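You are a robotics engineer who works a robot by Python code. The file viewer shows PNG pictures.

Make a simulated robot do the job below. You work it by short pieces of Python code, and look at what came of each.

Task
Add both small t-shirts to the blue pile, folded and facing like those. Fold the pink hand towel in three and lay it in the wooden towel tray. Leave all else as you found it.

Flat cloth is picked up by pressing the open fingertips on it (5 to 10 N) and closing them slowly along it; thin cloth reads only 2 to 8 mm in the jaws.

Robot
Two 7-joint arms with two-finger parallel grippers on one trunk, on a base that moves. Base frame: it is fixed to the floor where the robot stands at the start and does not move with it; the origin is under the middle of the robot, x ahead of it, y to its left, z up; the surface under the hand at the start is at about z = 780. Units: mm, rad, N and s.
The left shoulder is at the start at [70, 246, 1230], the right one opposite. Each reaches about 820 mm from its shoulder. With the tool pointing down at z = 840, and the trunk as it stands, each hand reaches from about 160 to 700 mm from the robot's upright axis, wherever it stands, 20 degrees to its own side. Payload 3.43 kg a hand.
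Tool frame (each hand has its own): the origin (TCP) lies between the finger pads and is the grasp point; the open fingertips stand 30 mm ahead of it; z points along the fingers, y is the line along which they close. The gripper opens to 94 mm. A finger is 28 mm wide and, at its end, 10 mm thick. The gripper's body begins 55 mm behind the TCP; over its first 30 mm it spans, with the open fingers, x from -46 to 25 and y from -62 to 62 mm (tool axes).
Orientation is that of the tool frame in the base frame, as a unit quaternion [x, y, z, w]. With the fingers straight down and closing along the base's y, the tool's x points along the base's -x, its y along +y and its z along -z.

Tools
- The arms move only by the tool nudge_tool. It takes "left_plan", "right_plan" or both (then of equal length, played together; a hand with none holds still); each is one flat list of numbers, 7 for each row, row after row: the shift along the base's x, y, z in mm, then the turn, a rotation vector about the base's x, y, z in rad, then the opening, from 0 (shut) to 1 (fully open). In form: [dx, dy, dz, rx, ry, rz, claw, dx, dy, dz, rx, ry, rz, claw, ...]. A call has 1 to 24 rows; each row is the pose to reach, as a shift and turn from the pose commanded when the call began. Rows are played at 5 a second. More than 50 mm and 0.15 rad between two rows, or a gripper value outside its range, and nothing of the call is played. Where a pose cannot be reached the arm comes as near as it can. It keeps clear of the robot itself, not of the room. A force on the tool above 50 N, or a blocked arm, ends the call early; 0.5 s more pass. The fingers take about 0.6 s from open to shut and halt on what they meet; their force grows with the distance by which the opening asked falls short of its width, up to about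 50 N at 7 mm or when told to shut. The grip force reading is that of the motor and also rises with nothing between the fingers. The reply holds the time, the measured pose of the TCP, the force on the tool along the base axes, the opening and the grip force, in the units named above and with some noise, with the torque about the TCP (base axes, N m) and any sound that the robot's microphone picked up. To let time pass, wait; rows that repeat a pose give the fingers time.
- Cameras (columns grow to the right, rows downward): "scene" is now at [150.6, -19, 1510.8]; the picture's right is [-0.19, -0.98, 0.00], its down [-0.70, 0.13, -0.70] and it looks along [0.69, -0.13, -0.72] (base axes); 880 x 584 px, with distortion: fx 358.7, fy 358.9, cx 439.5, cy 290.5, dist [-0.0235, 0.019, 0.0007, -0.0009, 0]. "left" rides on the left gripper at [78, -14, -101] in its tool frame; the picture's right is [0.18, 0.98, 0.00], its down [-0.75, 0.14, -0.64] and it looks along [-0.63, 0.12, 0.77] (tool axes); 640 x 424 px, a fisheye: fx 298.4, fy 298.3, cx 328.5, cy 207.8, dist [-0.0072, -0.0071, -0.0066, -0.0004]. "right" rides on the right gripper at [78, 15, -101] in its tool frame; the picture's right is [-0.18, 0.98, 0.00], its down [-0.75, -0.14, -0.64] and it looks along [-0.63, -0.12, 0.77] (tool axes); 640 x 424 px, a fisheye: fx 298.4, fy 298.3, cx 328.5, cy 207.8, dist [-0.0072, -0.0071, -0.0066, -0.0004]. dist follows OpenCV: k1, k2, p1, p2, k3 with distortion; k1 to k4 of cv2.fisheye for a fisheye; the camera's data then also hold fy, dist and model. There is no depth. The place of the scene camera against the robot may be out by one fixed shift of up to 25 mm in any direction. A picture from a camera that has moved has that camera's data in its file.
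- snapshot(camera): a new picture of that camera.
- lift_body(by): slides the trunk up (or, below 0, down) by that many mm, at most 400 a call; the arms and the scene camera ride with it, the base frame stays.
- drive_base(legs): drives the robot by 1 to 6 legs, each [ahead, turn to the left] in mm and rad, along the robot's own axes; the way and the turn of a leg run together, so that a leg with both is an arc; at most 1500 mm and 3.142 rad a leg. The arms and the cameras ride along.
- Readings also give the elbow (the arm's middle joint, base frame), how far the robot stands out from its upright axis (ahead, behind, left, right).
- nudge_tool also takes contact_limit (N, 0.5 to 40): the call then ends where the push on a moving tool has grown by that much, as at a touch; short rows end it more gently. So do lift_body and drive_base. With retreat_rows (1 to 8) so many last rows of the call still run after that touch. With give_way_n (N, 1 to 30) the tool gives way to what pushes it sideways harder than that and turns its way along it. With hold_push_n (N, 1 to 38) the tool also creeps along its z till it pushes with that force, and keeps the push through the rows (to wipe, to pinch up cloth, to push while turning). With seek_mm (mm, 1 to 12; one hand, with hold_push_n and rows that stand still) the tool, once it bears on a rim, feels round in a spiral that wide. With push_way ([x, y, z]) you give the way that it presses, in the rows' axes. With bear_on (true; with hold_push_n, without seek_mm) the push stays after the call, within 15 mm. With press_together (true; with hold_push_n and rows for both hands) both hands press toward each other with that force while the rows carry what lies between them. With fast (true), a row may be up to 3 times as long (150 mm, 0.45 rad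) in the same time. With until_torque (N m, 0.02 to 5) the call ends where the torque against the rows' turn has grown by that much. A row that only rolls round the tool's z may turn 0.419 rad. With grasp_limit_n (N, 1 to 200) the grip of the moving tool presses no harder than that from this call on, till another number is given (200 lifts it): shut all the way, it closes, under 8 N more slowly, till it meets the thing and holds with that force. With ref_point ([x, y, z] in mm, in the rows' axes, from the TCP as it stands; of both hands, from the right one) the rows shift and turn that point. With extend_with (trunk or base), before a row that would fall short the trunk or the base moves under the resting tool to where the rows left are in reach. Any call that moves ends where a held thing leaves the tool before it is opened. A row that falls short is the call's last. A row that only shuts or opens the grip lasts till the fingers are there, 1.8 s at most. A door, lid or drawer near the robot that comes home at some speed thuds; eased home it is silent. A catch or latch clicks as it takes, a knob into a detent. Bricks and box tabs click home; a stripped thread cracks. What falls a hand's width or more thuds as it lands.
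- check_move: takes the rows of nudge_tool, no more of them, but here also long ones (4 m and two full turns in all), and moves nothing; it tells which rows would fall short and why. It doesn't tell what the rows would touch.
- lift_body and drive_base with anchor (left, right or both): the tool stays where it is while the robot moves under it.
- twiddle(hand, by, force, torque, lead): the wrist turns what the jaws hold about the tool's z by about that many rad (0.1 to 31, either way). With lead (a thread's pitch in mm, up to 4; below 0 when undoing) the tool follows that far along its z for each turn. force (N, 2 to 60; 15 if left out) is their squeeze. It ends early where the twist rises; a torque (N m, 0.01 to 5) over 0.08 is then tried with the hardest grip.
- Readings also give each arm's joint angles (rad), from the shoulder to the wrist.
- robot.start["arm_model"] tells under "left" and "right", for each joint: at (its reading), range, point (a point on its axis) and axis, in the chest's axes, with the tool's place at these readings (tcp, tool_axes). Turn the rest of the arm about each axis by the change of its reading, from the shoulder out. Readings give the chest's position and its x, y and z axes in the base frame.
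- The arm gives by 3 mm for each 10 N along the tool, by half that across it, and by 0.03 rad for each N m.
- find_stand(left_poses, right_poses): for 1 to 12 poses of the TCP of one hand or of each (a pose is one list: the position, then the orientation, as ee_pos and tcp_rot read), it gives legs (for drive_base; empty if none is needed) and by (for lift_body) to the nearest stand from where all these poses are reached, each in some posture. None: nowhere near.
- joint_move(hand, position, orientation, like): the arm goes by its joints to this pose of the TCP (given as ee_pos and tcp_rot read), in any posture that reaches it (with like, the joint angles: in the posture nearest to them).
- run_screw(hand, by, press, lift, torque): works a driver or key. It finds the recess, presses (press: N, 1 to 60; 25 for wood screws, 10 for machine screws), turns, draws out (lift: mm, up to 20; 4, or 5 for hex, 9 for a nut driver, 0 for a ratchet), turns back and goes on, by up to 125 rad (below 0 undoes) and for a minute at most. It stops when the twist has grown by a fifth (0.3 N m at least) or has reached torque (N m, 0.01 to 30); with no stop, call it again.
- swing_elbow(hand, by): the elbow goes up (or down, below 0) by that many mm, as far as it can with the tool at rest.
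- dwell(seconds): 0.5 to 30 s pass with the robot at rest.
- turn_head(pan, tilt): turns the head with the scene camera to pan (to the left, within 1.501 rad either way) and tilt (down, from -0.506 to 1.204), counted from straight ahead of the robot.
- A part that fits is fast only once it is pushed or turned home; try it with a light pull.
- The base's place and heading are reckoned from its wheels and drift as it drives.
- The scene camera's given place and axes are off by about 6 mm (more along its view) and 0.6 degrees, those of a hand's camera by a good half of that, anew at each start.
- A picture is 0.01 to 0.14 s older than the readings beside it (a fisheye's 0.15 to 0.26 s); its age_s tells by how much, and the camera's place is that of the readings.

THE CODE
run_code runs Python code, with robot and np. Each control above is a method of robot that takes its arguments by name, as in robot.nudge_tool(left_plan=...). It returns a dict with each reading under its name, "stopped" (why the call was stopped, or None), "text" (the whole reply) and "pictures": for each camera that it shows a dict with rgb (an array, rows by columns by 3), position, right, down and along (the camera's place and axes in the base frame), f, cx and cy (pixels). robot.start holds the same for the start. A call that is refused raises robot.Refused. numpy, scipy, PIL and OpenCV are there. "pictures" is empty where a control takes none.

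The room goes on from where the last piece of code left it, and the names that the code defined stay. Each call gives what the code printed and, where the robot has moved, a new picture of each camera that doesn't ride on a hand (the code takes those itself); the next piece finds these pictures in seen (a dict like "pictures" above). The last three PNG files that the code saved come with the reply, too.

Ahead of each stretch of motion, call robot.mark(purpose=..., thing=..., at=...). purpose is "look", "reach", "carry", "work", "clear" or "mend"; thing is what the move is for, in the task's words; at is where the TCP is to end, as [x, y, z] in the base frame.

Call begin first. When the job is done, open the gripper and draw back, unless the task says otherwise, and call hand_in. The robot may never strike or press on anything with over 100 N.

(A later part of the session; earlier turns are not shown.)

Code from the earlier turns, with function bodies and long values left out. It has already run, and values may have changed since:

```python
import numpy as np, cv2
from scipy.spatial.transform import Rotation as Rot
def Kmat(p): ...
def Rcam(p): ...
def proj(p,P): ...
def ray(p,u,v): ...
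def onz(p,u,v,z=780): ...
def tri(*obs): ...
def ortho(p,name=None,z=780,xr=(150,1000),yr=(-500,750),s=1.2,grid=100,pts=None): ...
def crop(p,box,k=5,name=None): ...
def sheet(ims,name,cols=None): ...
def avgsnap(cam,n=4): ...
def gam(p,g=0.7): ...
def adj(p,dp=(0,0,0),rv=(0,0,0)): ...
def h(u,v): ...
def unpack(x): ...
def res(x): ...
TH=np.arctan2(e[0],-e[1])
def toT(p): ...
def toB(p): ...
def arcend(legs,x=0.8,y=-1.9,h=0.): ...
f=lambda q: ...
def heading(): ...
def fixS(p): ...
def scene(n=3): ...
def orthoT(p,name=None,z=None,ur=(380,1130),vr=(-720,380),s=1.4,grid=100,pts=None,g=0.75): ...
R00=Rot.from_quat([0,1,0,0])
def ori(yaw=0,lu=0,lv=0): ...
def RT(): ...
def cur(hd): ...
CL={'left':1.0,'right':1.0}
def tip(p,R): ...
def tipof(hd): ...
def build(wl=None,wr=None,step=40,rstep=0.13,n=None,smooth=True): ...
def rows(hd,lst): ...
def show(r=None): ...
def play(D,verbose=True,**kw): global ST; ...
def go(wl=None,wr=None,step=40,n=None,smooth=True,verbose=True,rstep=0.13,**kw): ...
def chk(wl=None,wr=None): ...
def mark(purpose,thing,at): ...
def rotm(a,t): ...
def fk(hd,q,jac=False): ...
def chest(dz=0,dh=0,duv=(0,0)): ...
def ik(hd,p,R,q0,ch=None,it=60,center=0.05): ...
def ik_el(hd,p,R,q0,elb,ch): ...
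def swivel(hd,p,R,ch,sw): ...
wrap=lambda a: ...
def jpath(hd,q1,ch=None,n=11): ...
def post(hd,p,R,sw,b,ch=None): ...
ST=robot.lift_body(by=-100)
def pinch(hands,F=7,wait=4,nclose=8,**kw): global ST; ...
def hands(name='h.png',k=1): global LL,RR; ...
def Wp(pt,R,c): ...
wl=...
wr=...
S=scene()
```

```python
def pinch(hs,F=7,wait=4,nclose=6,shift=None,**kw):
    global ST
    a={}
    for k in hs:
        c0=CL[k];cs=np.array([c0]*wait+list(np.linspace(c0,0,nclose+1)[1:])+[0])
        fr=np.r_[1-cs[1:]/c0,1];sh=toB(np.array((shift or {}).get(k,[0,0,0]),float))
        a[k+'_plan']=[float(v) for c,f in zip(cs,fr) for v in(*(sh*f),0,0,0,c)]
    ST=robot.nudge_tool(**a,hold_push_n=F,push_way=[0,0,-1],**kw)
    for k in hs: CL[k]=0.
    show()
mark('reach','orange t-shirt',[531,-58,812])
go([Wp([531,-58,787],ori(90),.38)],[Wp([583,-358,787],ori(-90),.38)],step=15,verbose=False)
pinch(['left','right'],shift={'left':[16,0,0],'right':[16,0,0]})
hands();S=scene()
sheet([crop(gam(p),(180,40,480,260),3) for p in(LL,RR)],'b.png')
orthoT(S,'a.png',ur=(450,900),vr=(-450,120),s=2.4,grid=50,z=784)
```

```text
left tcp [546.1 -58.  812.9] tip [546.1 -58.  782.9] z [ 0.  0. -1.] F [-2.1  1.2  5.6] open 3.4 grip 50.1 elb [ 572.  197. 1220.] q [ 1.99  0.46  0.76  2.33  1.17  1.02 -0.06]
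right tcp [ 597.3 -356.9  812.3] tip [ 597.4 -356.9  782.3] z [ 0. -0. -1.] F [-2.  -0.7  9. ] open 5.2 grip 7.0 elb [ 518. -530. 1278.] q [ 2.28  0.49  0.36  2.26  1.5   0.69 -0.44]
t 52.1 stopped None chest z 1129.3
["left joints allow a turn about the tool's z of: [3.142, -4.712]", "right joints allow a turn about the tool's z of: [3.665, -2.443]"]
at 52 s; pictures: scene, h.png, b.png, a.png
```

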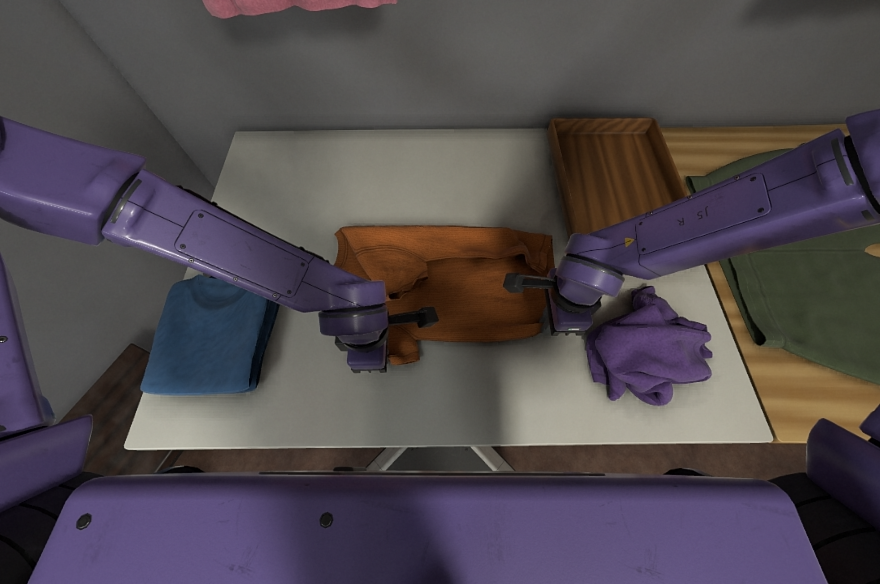

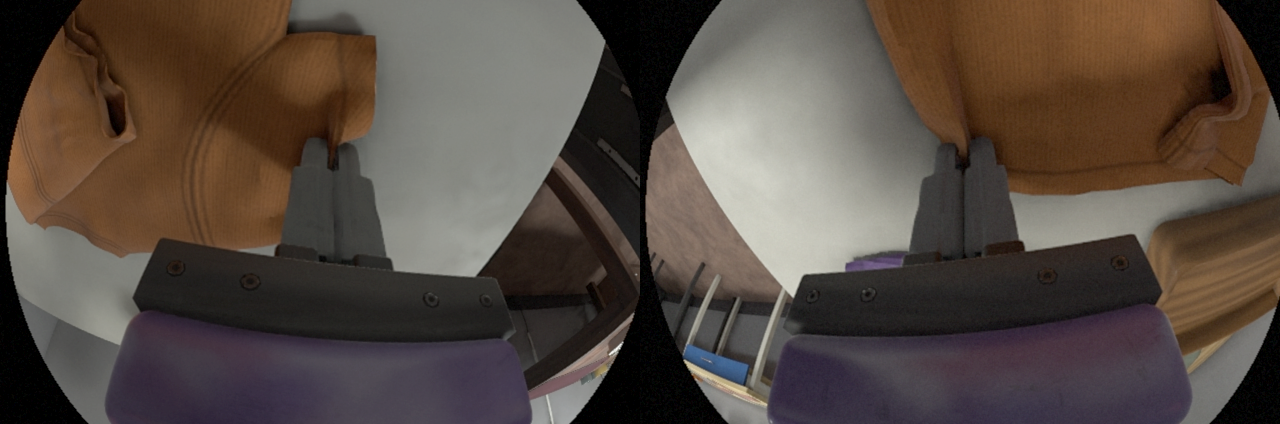

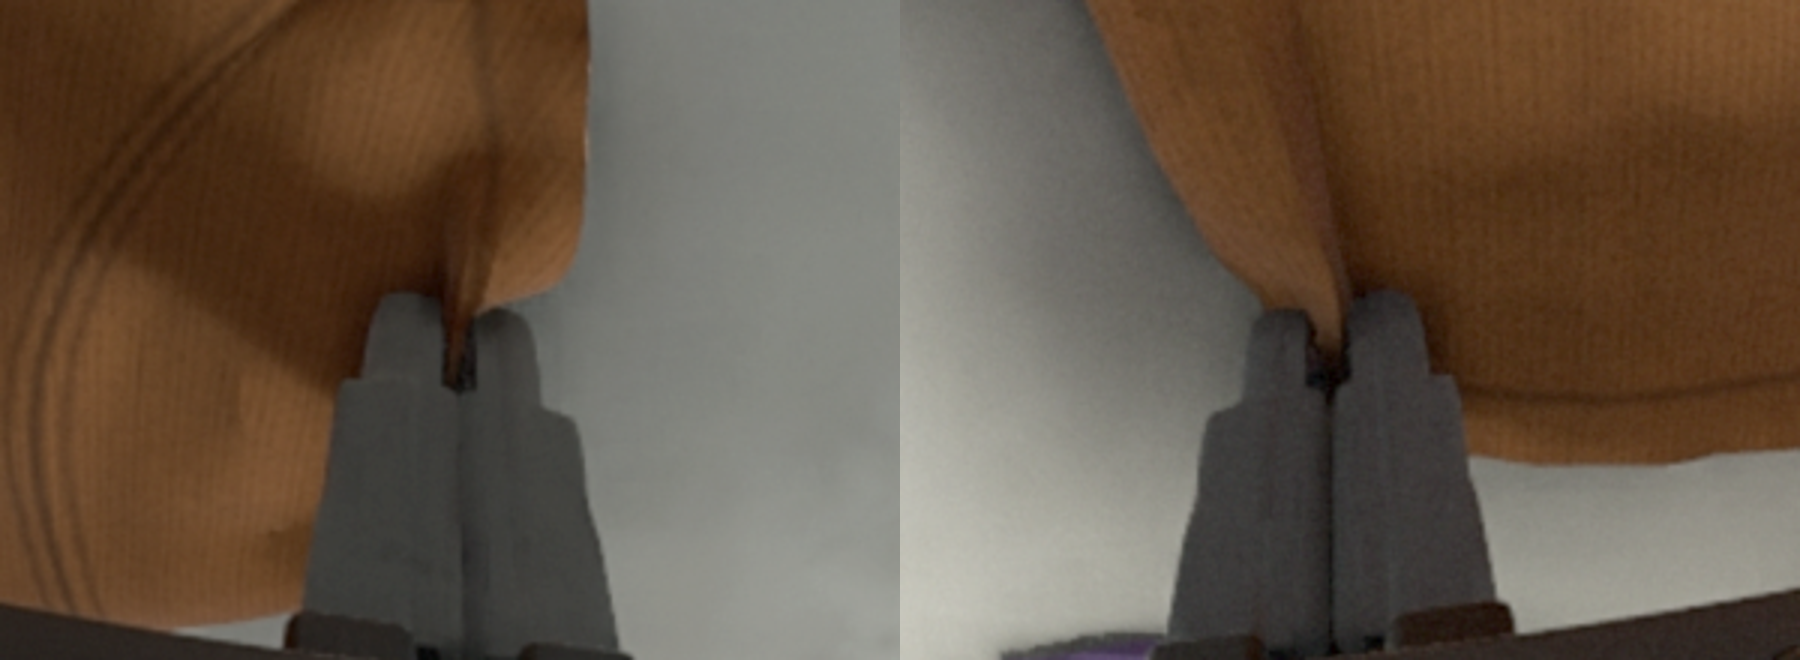

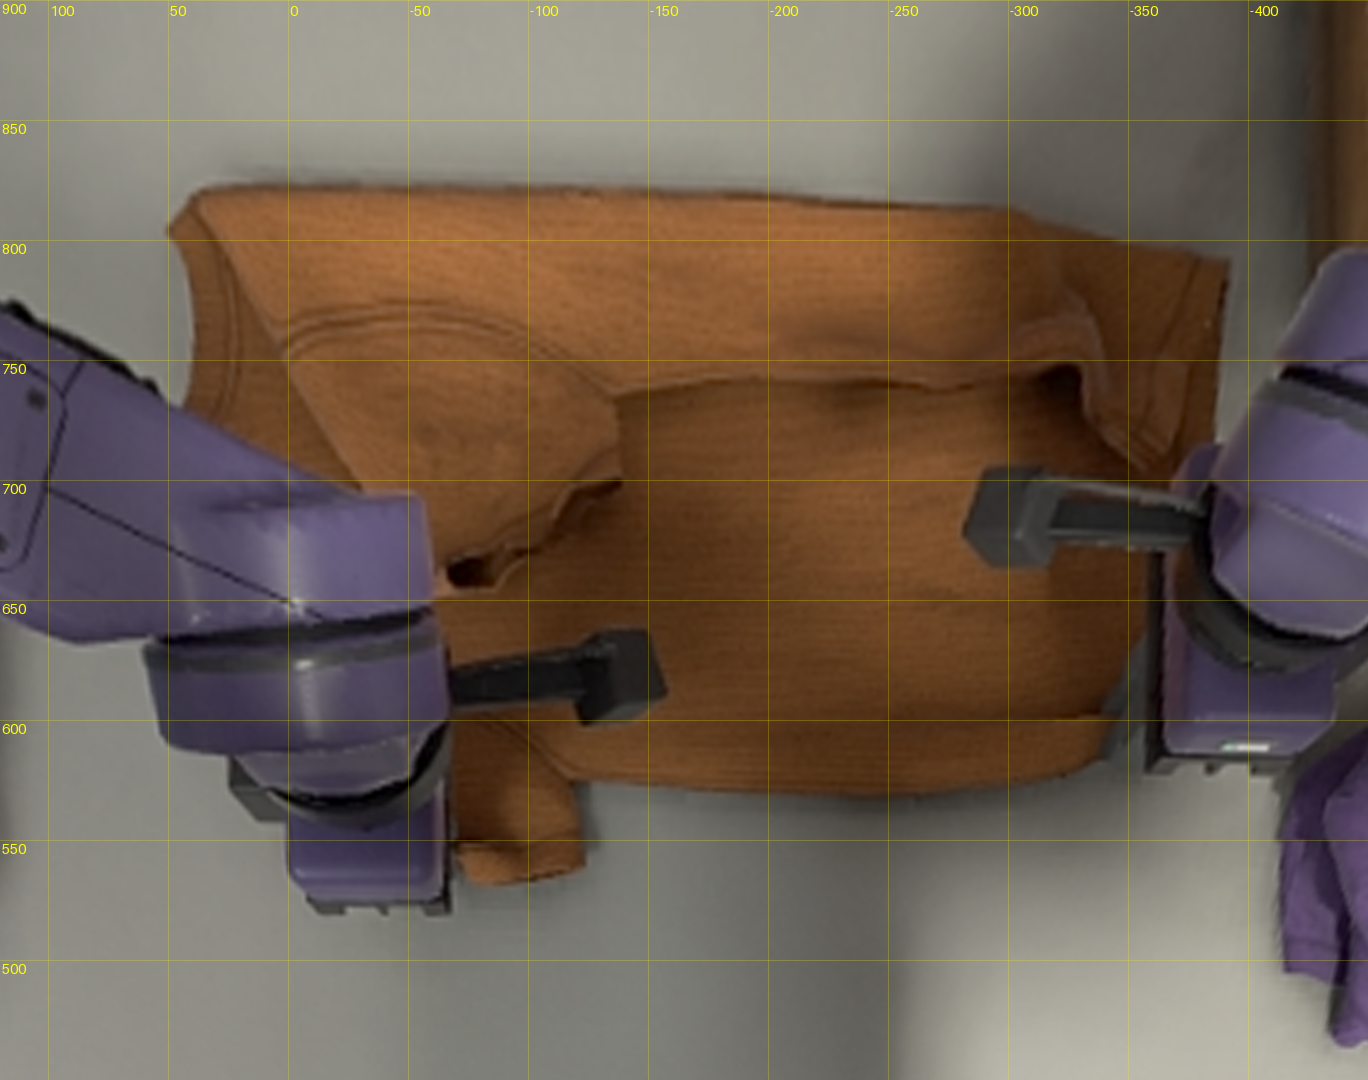

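```python
mark('work','orange t-shirt',[745,-62,830])
wl=[Wp([552,-58,800],ori(90,0),0),Wp([580,-59,842],ori(90,-12),0),Wp([635,-61,872],ori(90,-28),0),Wp([690,-63,852],ori(90,-35),0),Wp([728,-65,808],ori(90,-35),0)]
wr=[Wp([599,-357,788],ori(-90,-3),0),Wp([608,-357,805],ori(-90,-20),0),Wp([628,-358,821],ori(-90,-40),0),Wp([648,-359,818],ori(-90,-48),0),Wp([660,-360,805],ori(-90,-48),0)]
chk(wl,wr)
go(wl,wr,step=18,rstep=0.1)
hands();S=scene()
orthoT(S,'a.png',ur=(450,900),vr=(-450,120),s=2.4,grid=50,z=786)
```

```text
every row is in reach
left tcp [745.8 -65.5 829.9] tip [728.6 -65.4 805.3] z [-0.57  0.   -0.82] F [-1.1  1.6  0.6] open 3.2 grip 50.1 elb [ 606.  103. 1136.] q [ 1.66  0.13  0.85  0.97  1.86  1.9  -1.6 ]
right tcp [ 683.9 -361.2  822.2] tip [ 661.6 -360.9  802.1] z [-0.74  0.01 -0.67] F [ 1.3  1.3 -2.5] open 4.8 grip 5.7 elb [ 586. -465. 1162.] q [ 1.78  0.26  0.54  1.18  2.04  1.95 -1.86]
t 55.9 stopped None chest z 1129.3
["left joints allow a turn about the tool's z of: [1.396, -4.887]", "right joints allow a turn about the tool's z of: [5.236, -1.222]"]
at 56 s; pictures: scene, h.png, a.png
```

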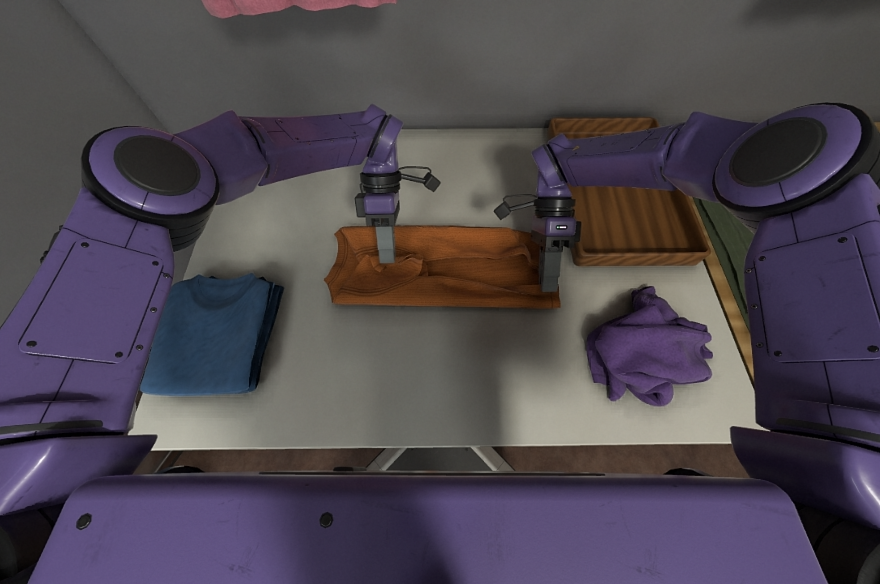

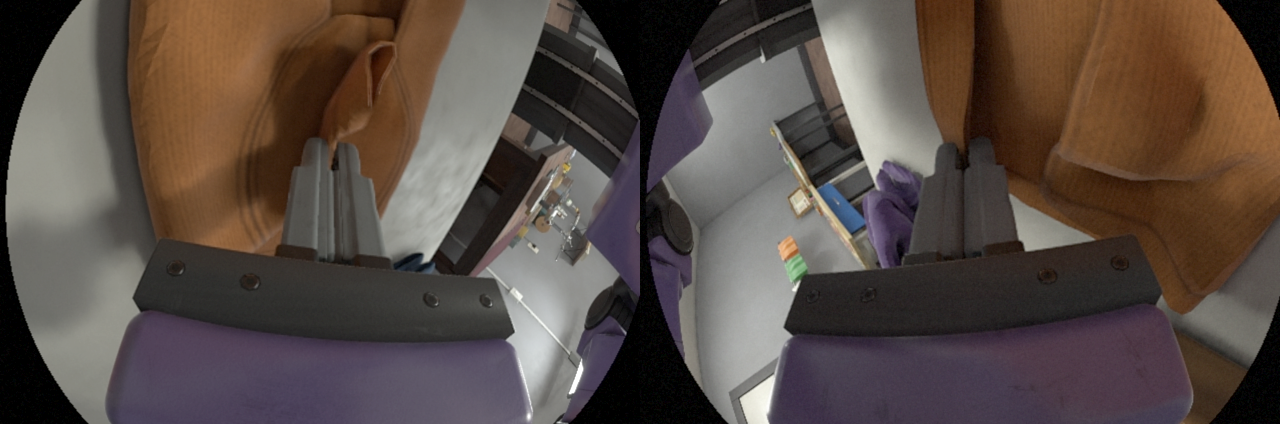

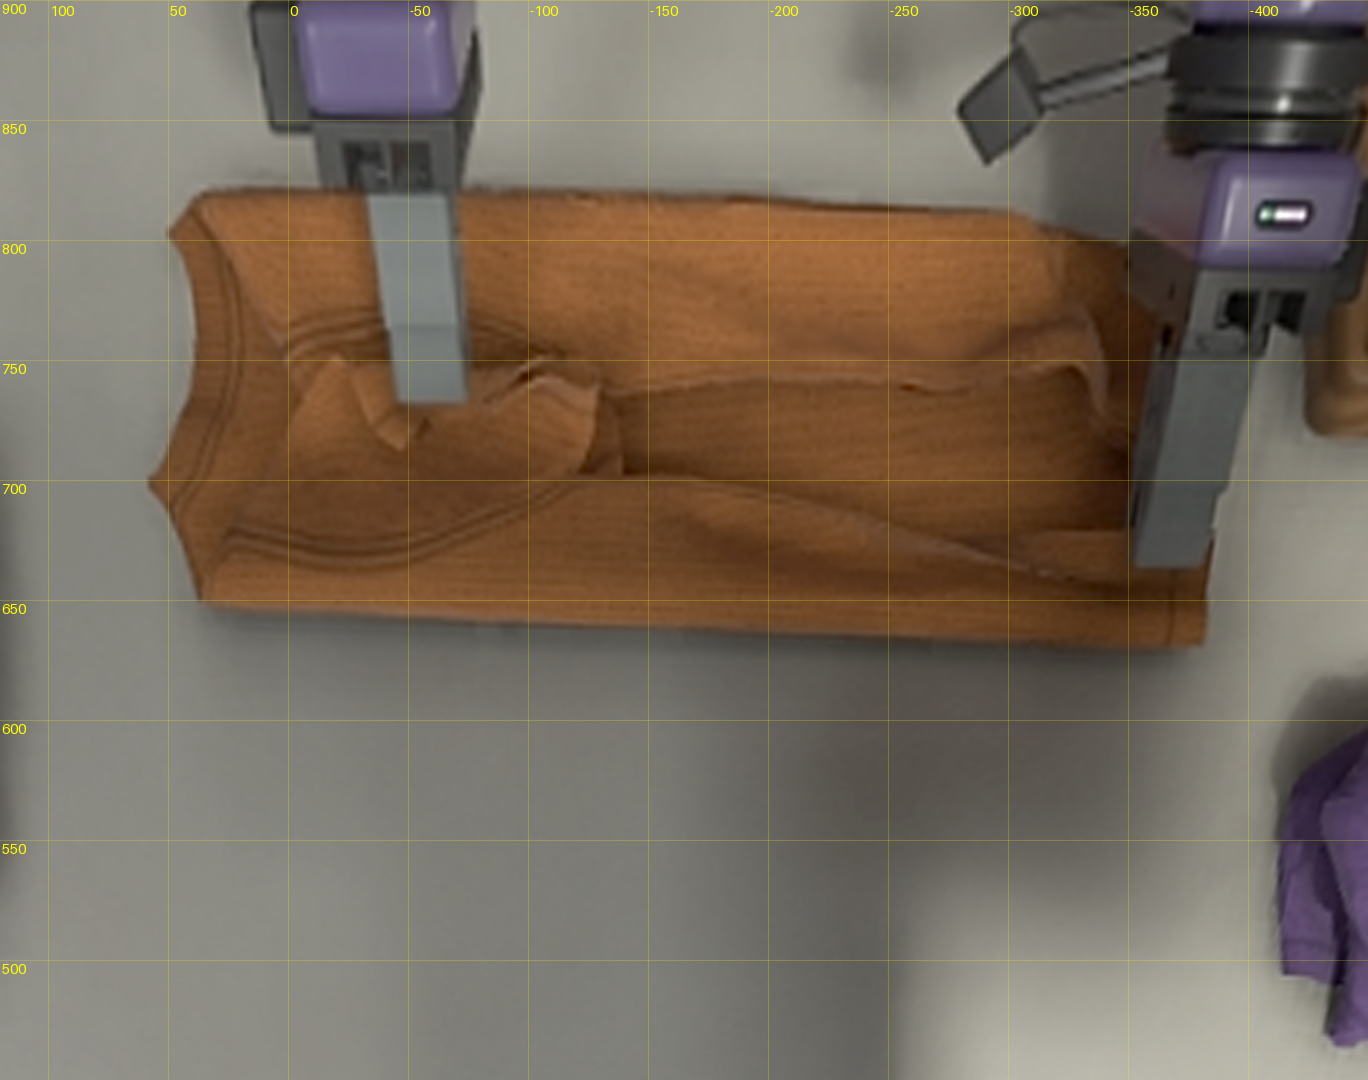

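```python
mark('clear','orange t-shirt',[790,-70,900])
wl=[Wp([732,-65,806],ori(90,-27),.2),Wp([755,-66,801],ori(90,-14),.22),Wp([792,-68,799],ori(90,-5),.22),Wp([803,-72,825],ori(95,0),.25),Wp([790,-85,880],ori(115,5),.3)]
wr=[Wp([664,-360,802],ori(-90,-36),.2),Wp([678,-360,796],ori(-90,-18),.22),Wp([697,-360,794],ori(-90,-6),.22),Wp([700,-358,820],ori(-90,0),.25),Wp([670,-340,880],ori(-90,10),.3)]
chk(wl,wr)
go(wl,wr,step=[15,15,15,25,40],rstep=0.13)
hands();S=scene()
orthoT(S,'a.png',ur=(450,900),vr=(-450,120),s=2.4,grid=50,z=786)
```

```text
every row is in reach
left tcp [788.2 -84.2 910.4] tip [790.9 -84.3 880.5] z [ 0.09 -0.   -1.  ] F [-0.3  1.3 -0.2] open 28.2 grip 0.1 elb [ 579.  156. 1236.] q [ 2.02  0.32  0.9   1.54  1.63  1.25 -0.45]
right tcp [ 664.4 -339.6  909.4] tip [ 669.7 -339.7  879.9] z [ 0.18 -0.   -0.98] F [0.6 0.2 0.3] open 27.8 grip 0.0 elb [ 476. -530. 1326.] q [ 2.51  0.49  0.45  2.22  1.66  0.8  -0.61]
t 59.2 stopped None chest z 1130.4
["left joints allow a turn about the tool's z of: [2.443, -3.491]", "right joints allow a turn about the tool's z of: [4.189, -2.269]"]
at 59 s; pictures: scene, h.png, a.png
```

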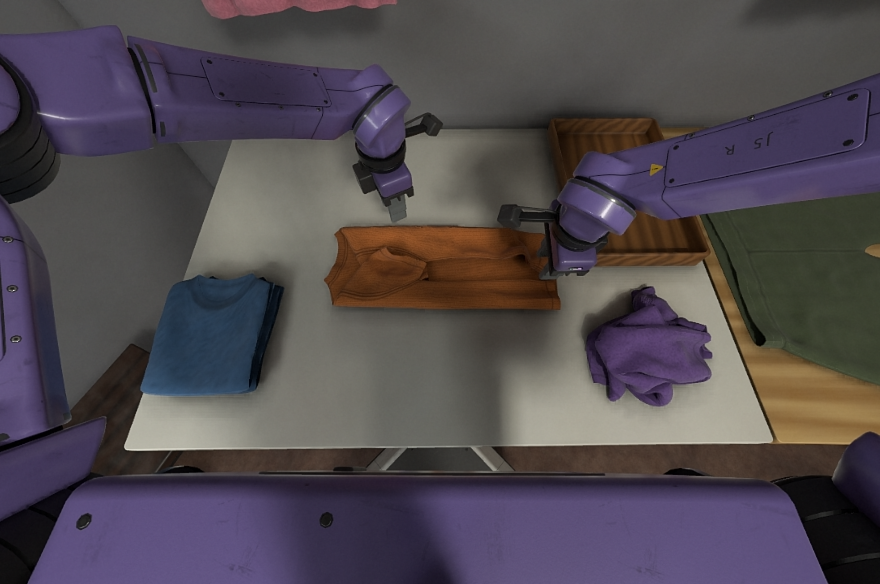

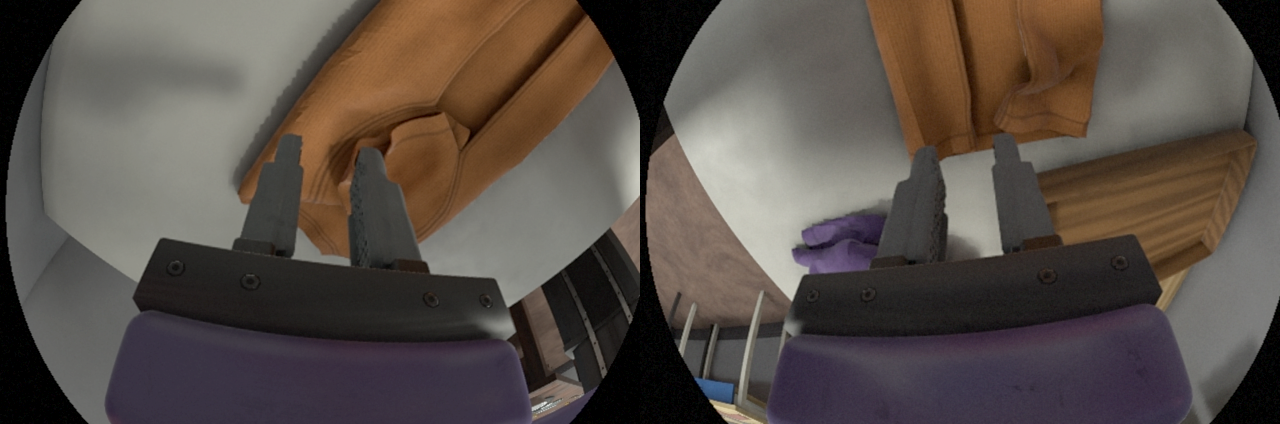

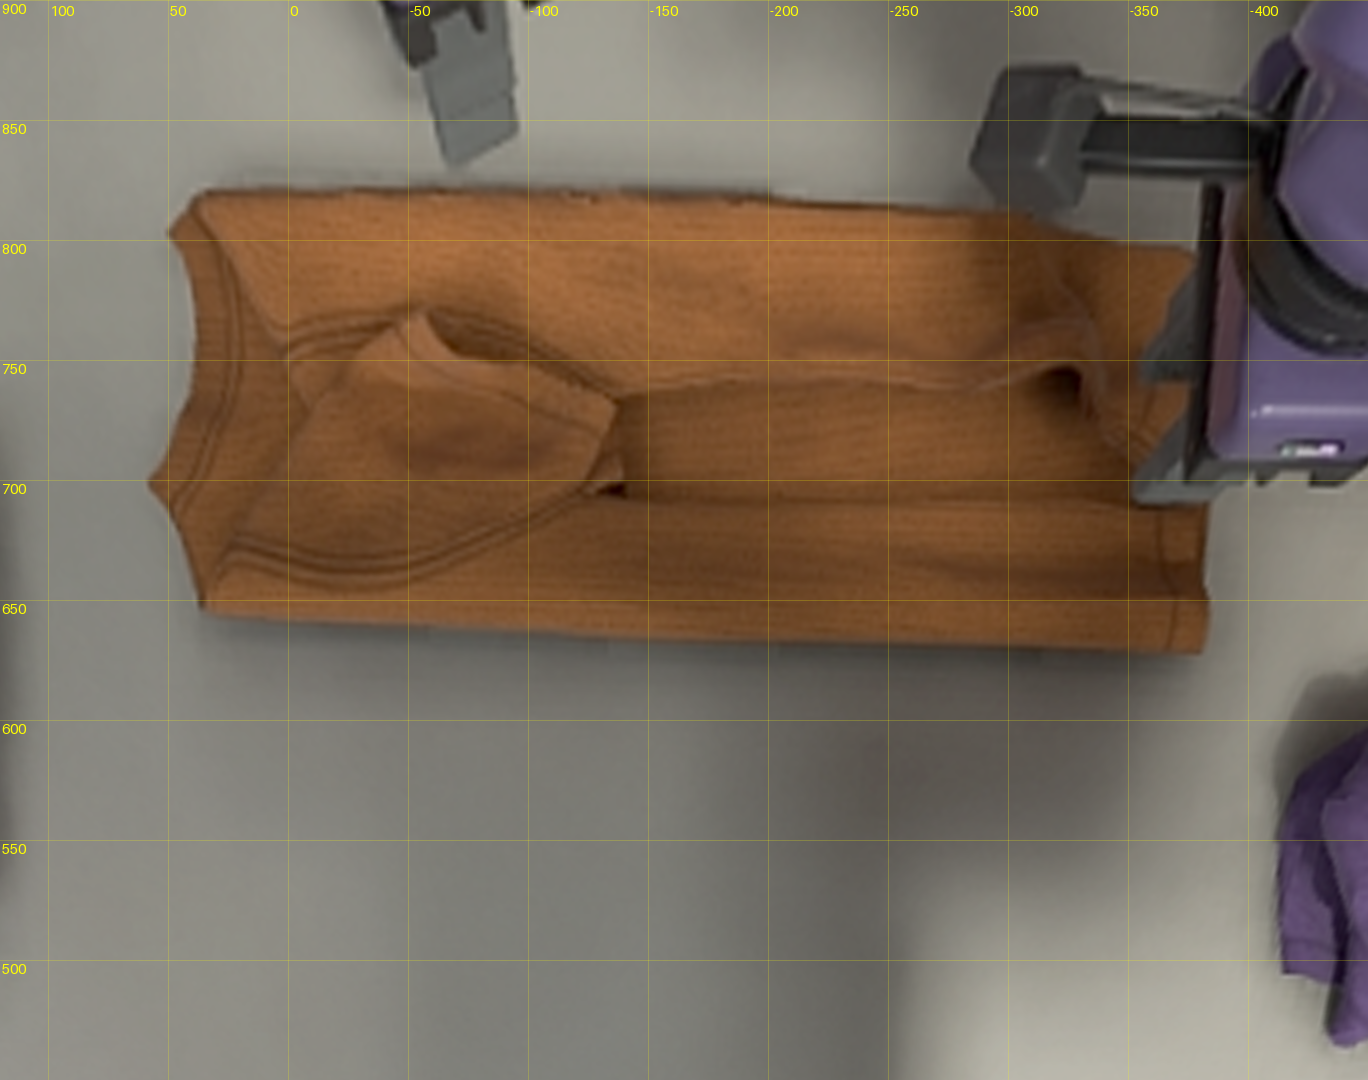

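```python
def hT(): return np.degrees(heading()-TH)
def axisT(): return toT(np.array(list(ST['robot x, y, heading'][:2])+[0.]))
def emu(w,hdg,duv=(0,0)):
    c=axisT();Z=Rot.from_rotvec([0,0,np.radians(hT()-hdg)]);return (Z.apply(np.asarray(w[0])-c-[duv[0],duv[1],0])+c,Z*w[1],w[2])
def ori2(yaw,lu,lv):
    # lean toward +u first (about v), then tip about u
    return Rot.from_rotvec(np.radians([lv,0,0]))*Rot.from_rotvec(np.radians([0,-lu,0]))*Rot.from_rotvec([0,0,np.radians(yaw)])*R00
print(hT(),axisT())
for yr in(0,-180):
  for ll,lr in((0,15),(5,25),(10,35)):
    for hdg in(-15,-22):
        print(yr,ll,lr,hdg,end=': ')
        chk([emu(Wp([790,-300,880],ori2(180,ll,0),.4),hdg),emu(Wp([778,-365,790],ori2(180,ll,0),.4),hdg)],[emu(Wp([620,-360,880],ori2(yr,lr,0),.4),hdg),emu(Wp([650,-360,790],ori2(yr,lr,0),.4),hdg)])
```

```text
-1.2296309847832283 [ 238.55779923 -151.74826664    0.        ]
0 0 15 -15: every row is in reach
0 0 15 -22: every row is in reach
0 5 25 -15: every row is in reach
0 5 25 -22: every row is in reach
0 10 35 -15: every row is in reach
0 10 35 -22: every row is in reach
-180 0 15 -15: every row is in reach
-180 0 15 -22: every row is in reach
-180 5 25 -15: every row is in reach
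-180 5 25 -22: every row is in reach
-180 10 35 -15: every row is in reach
-180 10 35 -22: every row is in reach
at 59 s; pictures: scene
```

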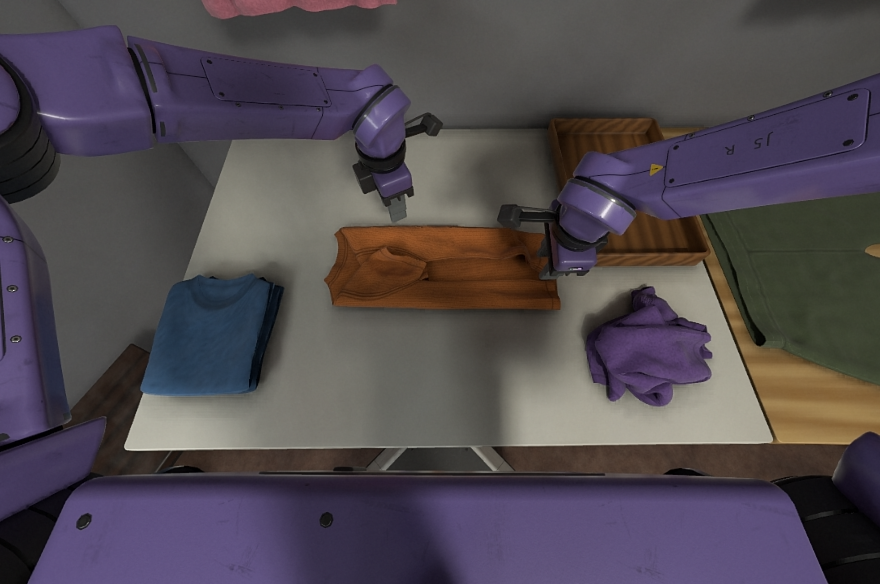

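```python
print('same point',end=': ');chk([Wp([700,-150,850],ori2(180,0,0),.4)],[Wp([700,-150,850],ori2(0,0,0),.4)])
for d in(60,90,120):
    print('gap',d,end=': ');chk([Wp([760,-150,850],ori2(180,0,0),.4)],[Wp([760-d,-150,850],ori2(0,0,0),.4)])
print('L onto R',end=': ');chk([Wp([690,-260,880],ori2(180,0,0),.4)],None)
for yr in(0,-180):
  for ll,lr in((5,20),(10,30)):
    for hdg in(-15,-8,0):
        print('start',yr,ll,lr,hdg,end=': ')
        chk([emu(Wp([778,-365,790],ori2(180,ll,0),.4),hdg)],[emu(Wp([650,-360,790],ori2(yr,lr,0),.4),hdg)])
    for hdg in(5,12,20):
        print('end',yr,ll,lr,hdg,end=': ')
        chk([emu(Wp([790,-150,950],ori2(180,ll,-20),.4),0),emu(Wp([795,0,805],ori2(180,ll,-25),.4),hdg)],[emu(Wp([660,-150,950],ori2(yr,lr,-20),.4),0),emu(Wp([668,5,805],ori2(yr,lr,-25),.4),hdg)])
```

```text
same point: every row is in reach
gap 60: left hand would fall short: row 1 (row 1: the arm would meet the other arm; short by 11.0 mm and 0.157 rad; another posture of the arm reaches the last pose; with extend_with the robot looks for a place from which the rows are in reach)
right hand would fall short: row 1 (row 1: the arm would meet the other arm; short by 41.0 mm and 0.332 rad; another posture of the arm reaches the last pose; with extend_with the robot looks for a place from which the rows are in reach)
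gap 90: right hand would fall short: row 1 (row 1: the arm would meet the other arm; short by 17.0 mm and 0.14 rad; another posture of the arm reaches the last pose; with extend_with the robot looks for a place from which the rows are in reach)
gap 120: every row is in reach
L onto R: left hand would fall short: row 1 (row 1: the arm would meet the other arm; short by 3.0 mm and 0.017 rad; the last pose is in reach with the trunk moved by -50.0 mm; with extend_with the robot looks for a place from which the rows are in reach)
start 0 5 20 -15: every row is in reach
start 0 5 20 -8: left hand would fall short: row 1 (row 1: joint 2 at its end (1 is at the shoulder); short by 6.0 mm and 0.035 rad; the last pose is in reach with the trunk moved by -50.0 mm; with extend_with the robot looks for a place from which the rows are in reach)
start 0 5 20 0: left hand would fall short: row 1 (row 1: joint 2 at its end (1 is at the shoulder); short by 61.0 mm and 0.227 rad; no clear posture reaches the last pose from here; it does with the base 300.0 mm ahead and 0.0 to the left and the trunk moved by -150.0; with extend_with the robot looks for a place from which the rows are in reach)
end 0 5 20 5: every row is in reach
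end 0 5 20 12: every row is in reach
end 0 5 20 20: every row is in reach
start 0 10 30 -15: every row is in reach
start 0 10 30 -8: every row is in reach
start 0 10 30 0: left hand would fall short: row 1 (row 1: the arm would meet the robot's body; short by 48.0 mm and 0.175 rad; no clear posture reaches the last pose from here; it does with the base 200.0 mm ahead and 0.0 to the left; with extend_with the robot looks for a place from which the rows are in reach)
end 0 10 30 5: every row is in reach
end 0 10 30 12: every row is in reach
end 0 10 30 20: every row is in reach
start -180 5 20 -15: every row is in reach
start -180 5 20 -8: left hand would fall short: row 1 (row 1: joint 2 at its end (1 is at the shoulder); short by 6.0 mm and 0.035 rad; the last pose is in reach with the trunk moved by -50.0 mm; with extend_with the robot looks for a place from which the rows are in reach)
start -180 5 20 0: left hand would fall short: row 1 (row 1: joint 2 at its end (1 is at the shoulder); short by 61.0 mm and 0.227 rad; no clear posture reaches the last pose from here; it does with the base 300.0 mm ahead and 0.0 to the left and the trunk moved by -150.0; with extend_with the robot looks for a place from which the rows are in reach)
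end -180 5 20 5: every row is in reach
end -180 5 20 12: every row is in reach
end -180 5 20 20: every row is in reach
start -180 10 30 -15: every row is in reach
start -180 10 30 -8: every row is in reach
start -180 10 30 0: left hand would fall short: row 1 (row 1: the arm would meet the robot's body; short by 48.0 mm and 0.175 rad; no clear posture reaches the last pose from here; it does with the base 200.0 mm ahead and 0.0 to the left; with extend_with the robot looks for a place from which the rows are in reach)
end -180 10 30 5: every row is in reach
end -180 10 30 12: every row is in reach
end -180 10 30 20: every row is in reach
at 59 s; pictures: scene
```

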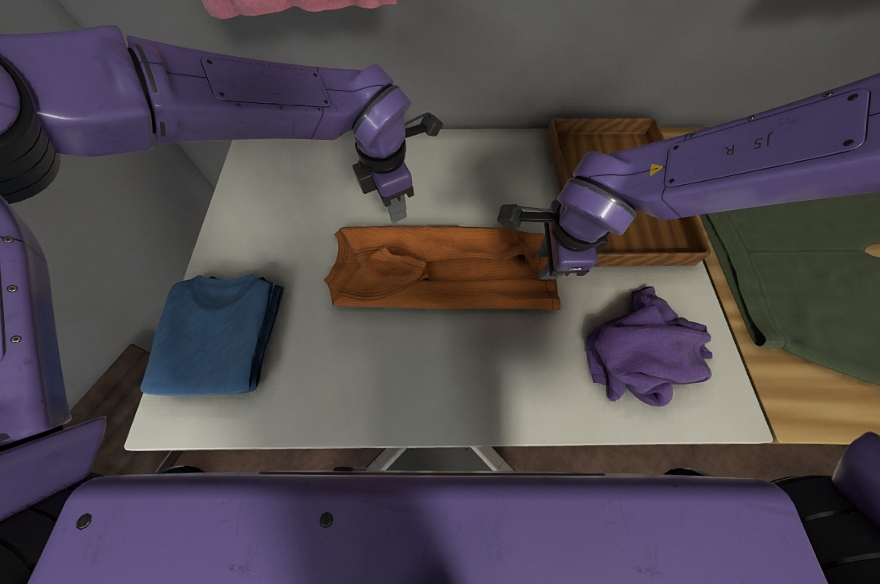

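```python
def chk(wl=None,wr=None,short=True):
    a={k+'_plan':rows(k,[(np.asarray(p,float),R,c) for p,R,c in w]) for k,w in (('left',wl),('right',wr)) if w}
    t=robot.check_move(**a)['text']
    if short: t=' | '.join(l.split(' rad;')[0].replace(' hand would fall short','').replace('(1 is at the shoulder)','') for l in t.split('\n'))
    print(t);return t.startswith('every')
for hdg in(-9,-3):
  for ll,lr in((5,20),(10,30)):
    for lv in(-25,-10,0):
        print('end',hdg,ll,lr,lv,end=': ')
        chk([emu(Wp([790,-150,950],ori2(180,ll,-10),.4),0),emu(Wp([795,5,805],ori2(180,ll,lv),.4),hdg)],[emu(Wp([660,-150,950],ori2(0,lr,-10),.4),0),emu(Wp([668,10,805],ori2(0,lr,lv),.4),hdg)])
for yr in(0,-180):
  for hdg in(25,33,42):
    Z=Rot.from_rotvec([0,0,np.pi/2]);Z2=Rot.from_rotvec([0,0,np.pi/4])
    def o(y,l,f,Z=Z): return Rot.from_rotvec(np.radians([0,-f,0]))*Z*ori2(y,l,0)
    print('pile',yr,hdg,end=': ')
    chk([emu(Wp([790,-140,830],ori2(180,3,0),.4),5),emu(Wp([730,20,1000],o(180,3,20,Z2),.4),5),emu(Wp([690,305,1020],o(180,3,45),.4),hdg),emu(Wp([535,305,835],o(180,3,35),.4),hdg)],
        [emu(Wp([665,-140,830],ori2(yr,18,0),.4),5),emu(Wp([642,-68,1000],o(yr,18,20,Z2),.4),5),emu(Wp([690,180,1020],o(yr,18,45),.4),hdg),emu(Wp([535,180,835],o(yr,18,35),.4),hdg)])
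```

```text
end -9 5 20 -25: right: row 2 (row 2: joint 2 at its end ; short by 80.0 mm and 0.087
end -9 5 20 -10: right: row 2 (row 2: joint 2 at its end ; short by 34.0 mm and 0.017
end -9 5 20 0: every row is in reach
end -9 10 30 -25: right: row 2 (row 2: the arm would meet the robot's body; short by 75.0 mm and 0.087
end -9 10 30 -10: right: row 2 (row 2: the arm would meet the robot's body; short by 33.0 mm and 0.017
end -9 10 30 0: every row is in reach
end -3 5 20 -25: right: row 2 (row 2: joint 2 at its end ; short by 48.0 mm and 0.052
end -3 5 20 -10: every row is in reach
end -3 5 20 0: every row is in reach
end -3 10 30 -25: right: row 2 (row 2: the arm would meet the robot's body; short by 45.0 mm and 0.052
end -3 10 30 -10: every row is in reach
end -3 10 30 0: every row is in reach
pile 0 25: every row is in reach
pile 0 33: every row is in reach
pile 0 42: every row is in reach
pile -180 25: every row is in reach
pile -180 33: every row is in reach
pile -180 42: every row is in reach
at 59 s; pictures: scene
```

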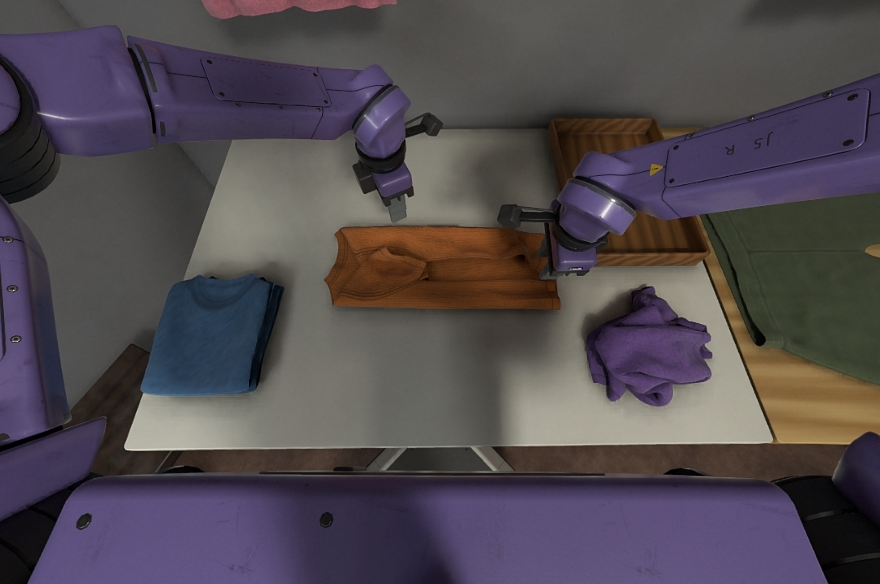

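```python
def turn(deg,**kw):
    global ST
    ST=robot.drive_base(legs=[[0,float(np.radians(deg))]],**kw);print('heading',round(hT(),1),axisT().round(),ST['stopped'])
mark('reach','orange t-shirt',[776,-363,860])
turn(-10)
wl=[Wp([790,-280,875],ori2(150,3,0),.4),Wp([777,-362,835],ori2(180,3,0),.45)]
wr=[Wp([635,-385,870],ori2(-45,15,0),.4),Wp([655,-357,835],ori2(0,15,0),.45)]
if chk(wl,wr): go(wl,wr,step=35,rstep=0.14)
hands();S=scene()
sheet([orthoT(p,ur=(600,840),vr=(-430,-250),s=3,grid=20,z=786) for p in(LL,RR,S)],'b.png',3)
```

```text
heading -11.4 [ 240. -151.    0.] None
every row is in reach
left tcp [ 775.7 -362.   865.2] tip [ 777.3 -362.1  835.2] z [ 0.05 -0.   -1.  ] F [ 0.   1.2 -0.4] open 41.2 grip 0.0 elb [ 599.  -85. 1148.] q [ 1.7  -0.31  0.94  0.74  1.71  1.44  0.7 ]
right tcp [ 647.5 -356.9  863.9] tip [ 655.3 -357.   834.9] z [ 0.26 -0.   -0.97] F [-0.2  0.2  0.4] open 40.8 grip 0.1 elb [ 462. -516. 1309.] q [ 2.34  0.29  0.51  2.15  1.45  0.62 -1.93]
t 64.1 stopped None chest z 1130.8
["left joints allow a turn about the tool's z of: [3.665, -2.269]", "right joints allow a turn about the tool's z of: [6.283, -1.047]"]
at 64 s; pictures: scene, h.png, b.png
```

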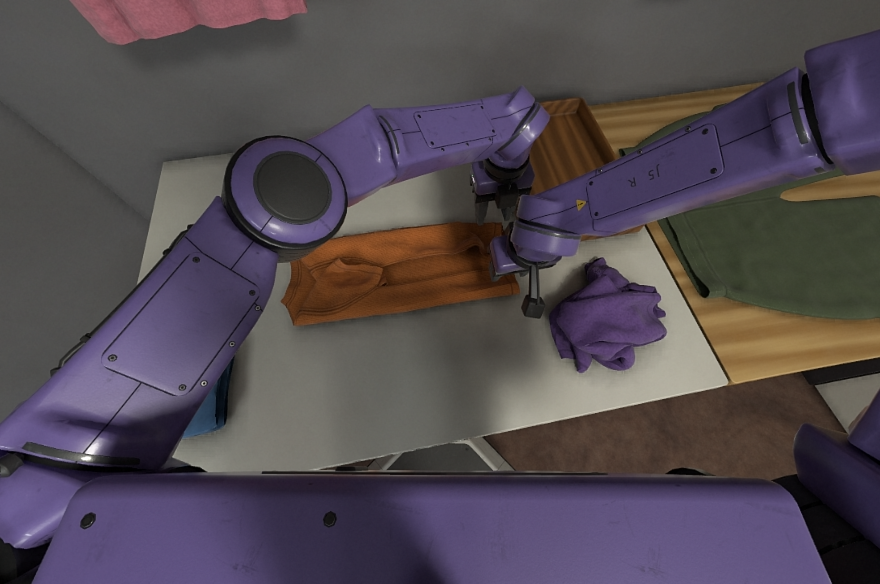

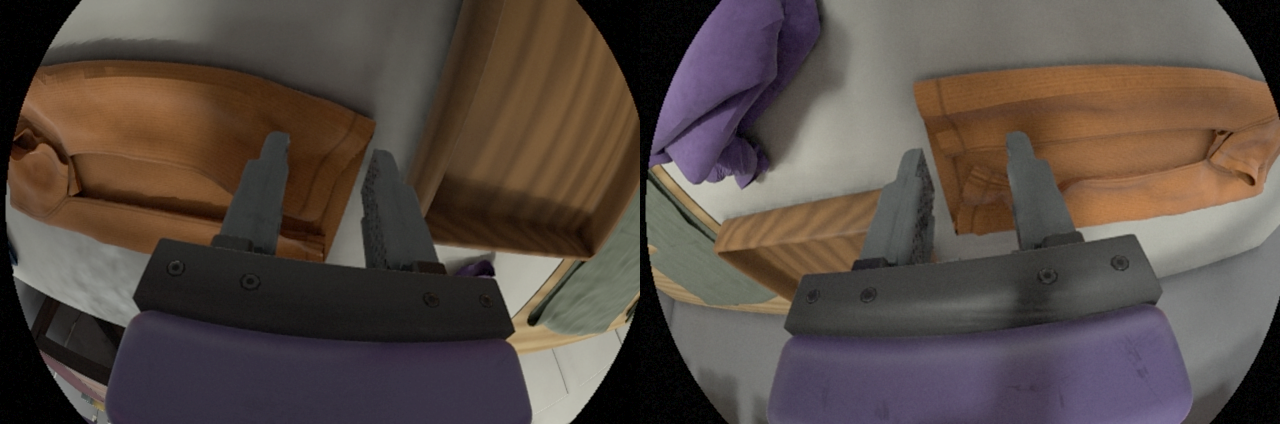

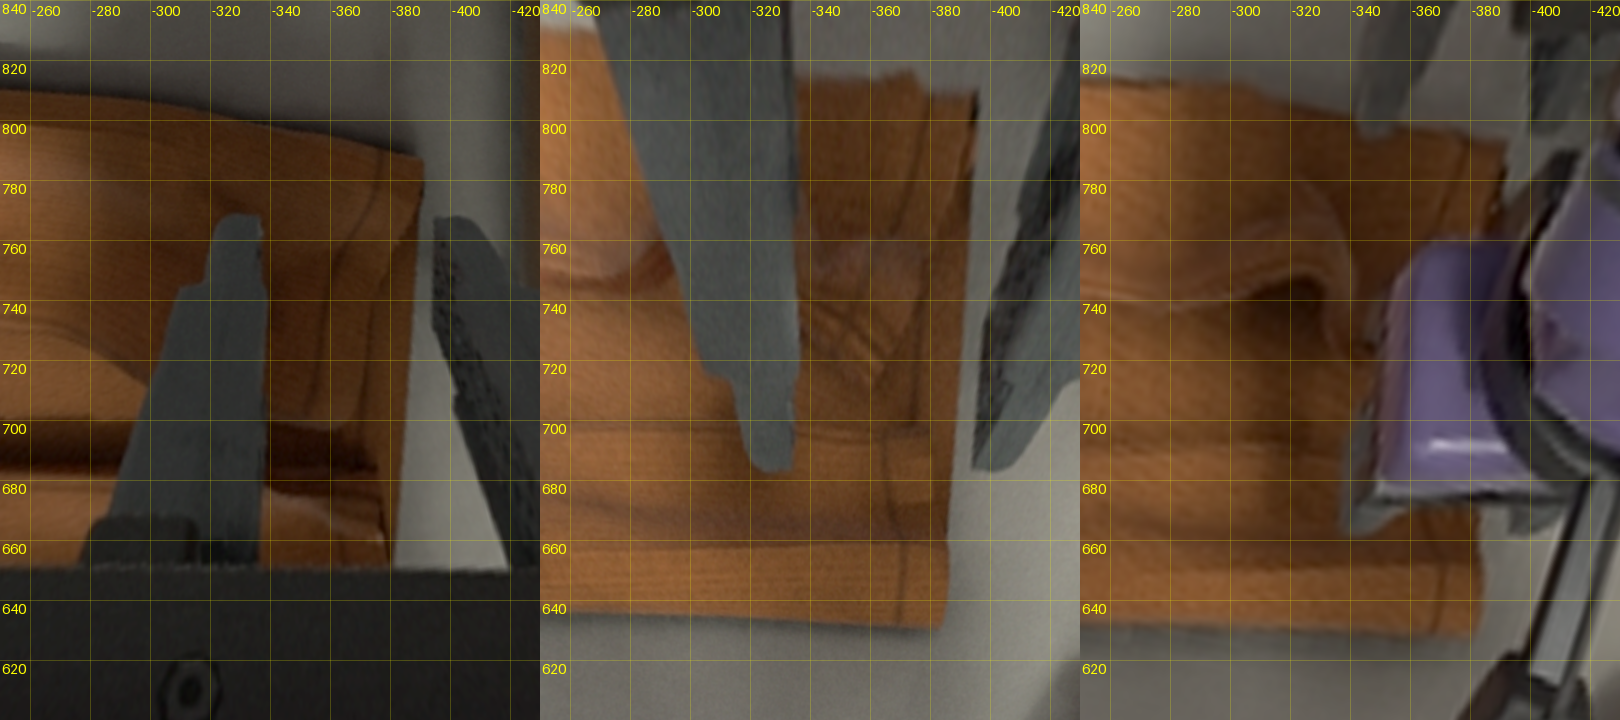

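```python
def pinch(hs,F=7,wait=4,nclose=5,shift=None,last=0.16,**kw):
    global ST
    a={}
    for k in hs:
        c0=CL[k];cs=np.array([c0]*wait+list(np.linspace(c0,last,nclose+1)[1:])+[0,0])
        fr=np.r_[1-cs[1:]/c0,1];sh=toB(np.array((shift or {}).get(k,[0,0,0]),float))
        a[k+'_plan']=[float(v) for c,f in zip(cs,fr) for v in(*(sh*f),0,0,0,c)]
    ST=robot.nudge_tool(**a,hold_push_n=F,push_way=[0,0,-1],**kw)
    for k in hs: CL[k]=0.
    show()
mark('reach','orange t-shirt',[770,-359,816])
go([Wp([771,-359,790],ori2(180,3,0),.45)],[Wp([655,-358,793],ori2(0,15,0),.45)],step=15,verbose=False)
pinch(['left','right'],F=8,shift={'left':[0,17,0],'right':[0,17,0]})
hands();S=scene()
sheet([crop(gam(p),(180,40,480,260),3) for p in(LL,RR)],'b.png')
orthoT(S,'a.png',ur=(550,900),vr=(-450,120),s=2.4,grid=50,z=786)
```

```text
left tcp [ 768.1 -342.3  815. ] tip [ 769.7 -342.4  785. ] z [ 0.05 -0.   -1.  ] F [-1.5 -1.2  8.4] open 7.8 grip 15.8 elb [ 608.  -69. 1130.] q [ 1.64 -0.25  0.92  0.84  1.68  1.32  0.8 ]
right tcp [ 646.  -341.   817.1] tip [ 653.8 -340.8  788.1] z [ 0.26  0.01 -0.97] F [-0.2 -0.6  8. ] open 7.2 grip 14.6 elb [ 494. -494. 1280.] q [ 2.21  0.19  0.5   2.09  1.28  0.56 -1.71]
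t 72.7 stopped None chest z 1129.8
["left joints allow a turn about the tool's z of: [3.665, -2.094]", "right joints allow a turn about the tool's z of: [6.283, -1.396]"]
at 73 s; pictures: scene, h.png, b.png, a.png
```

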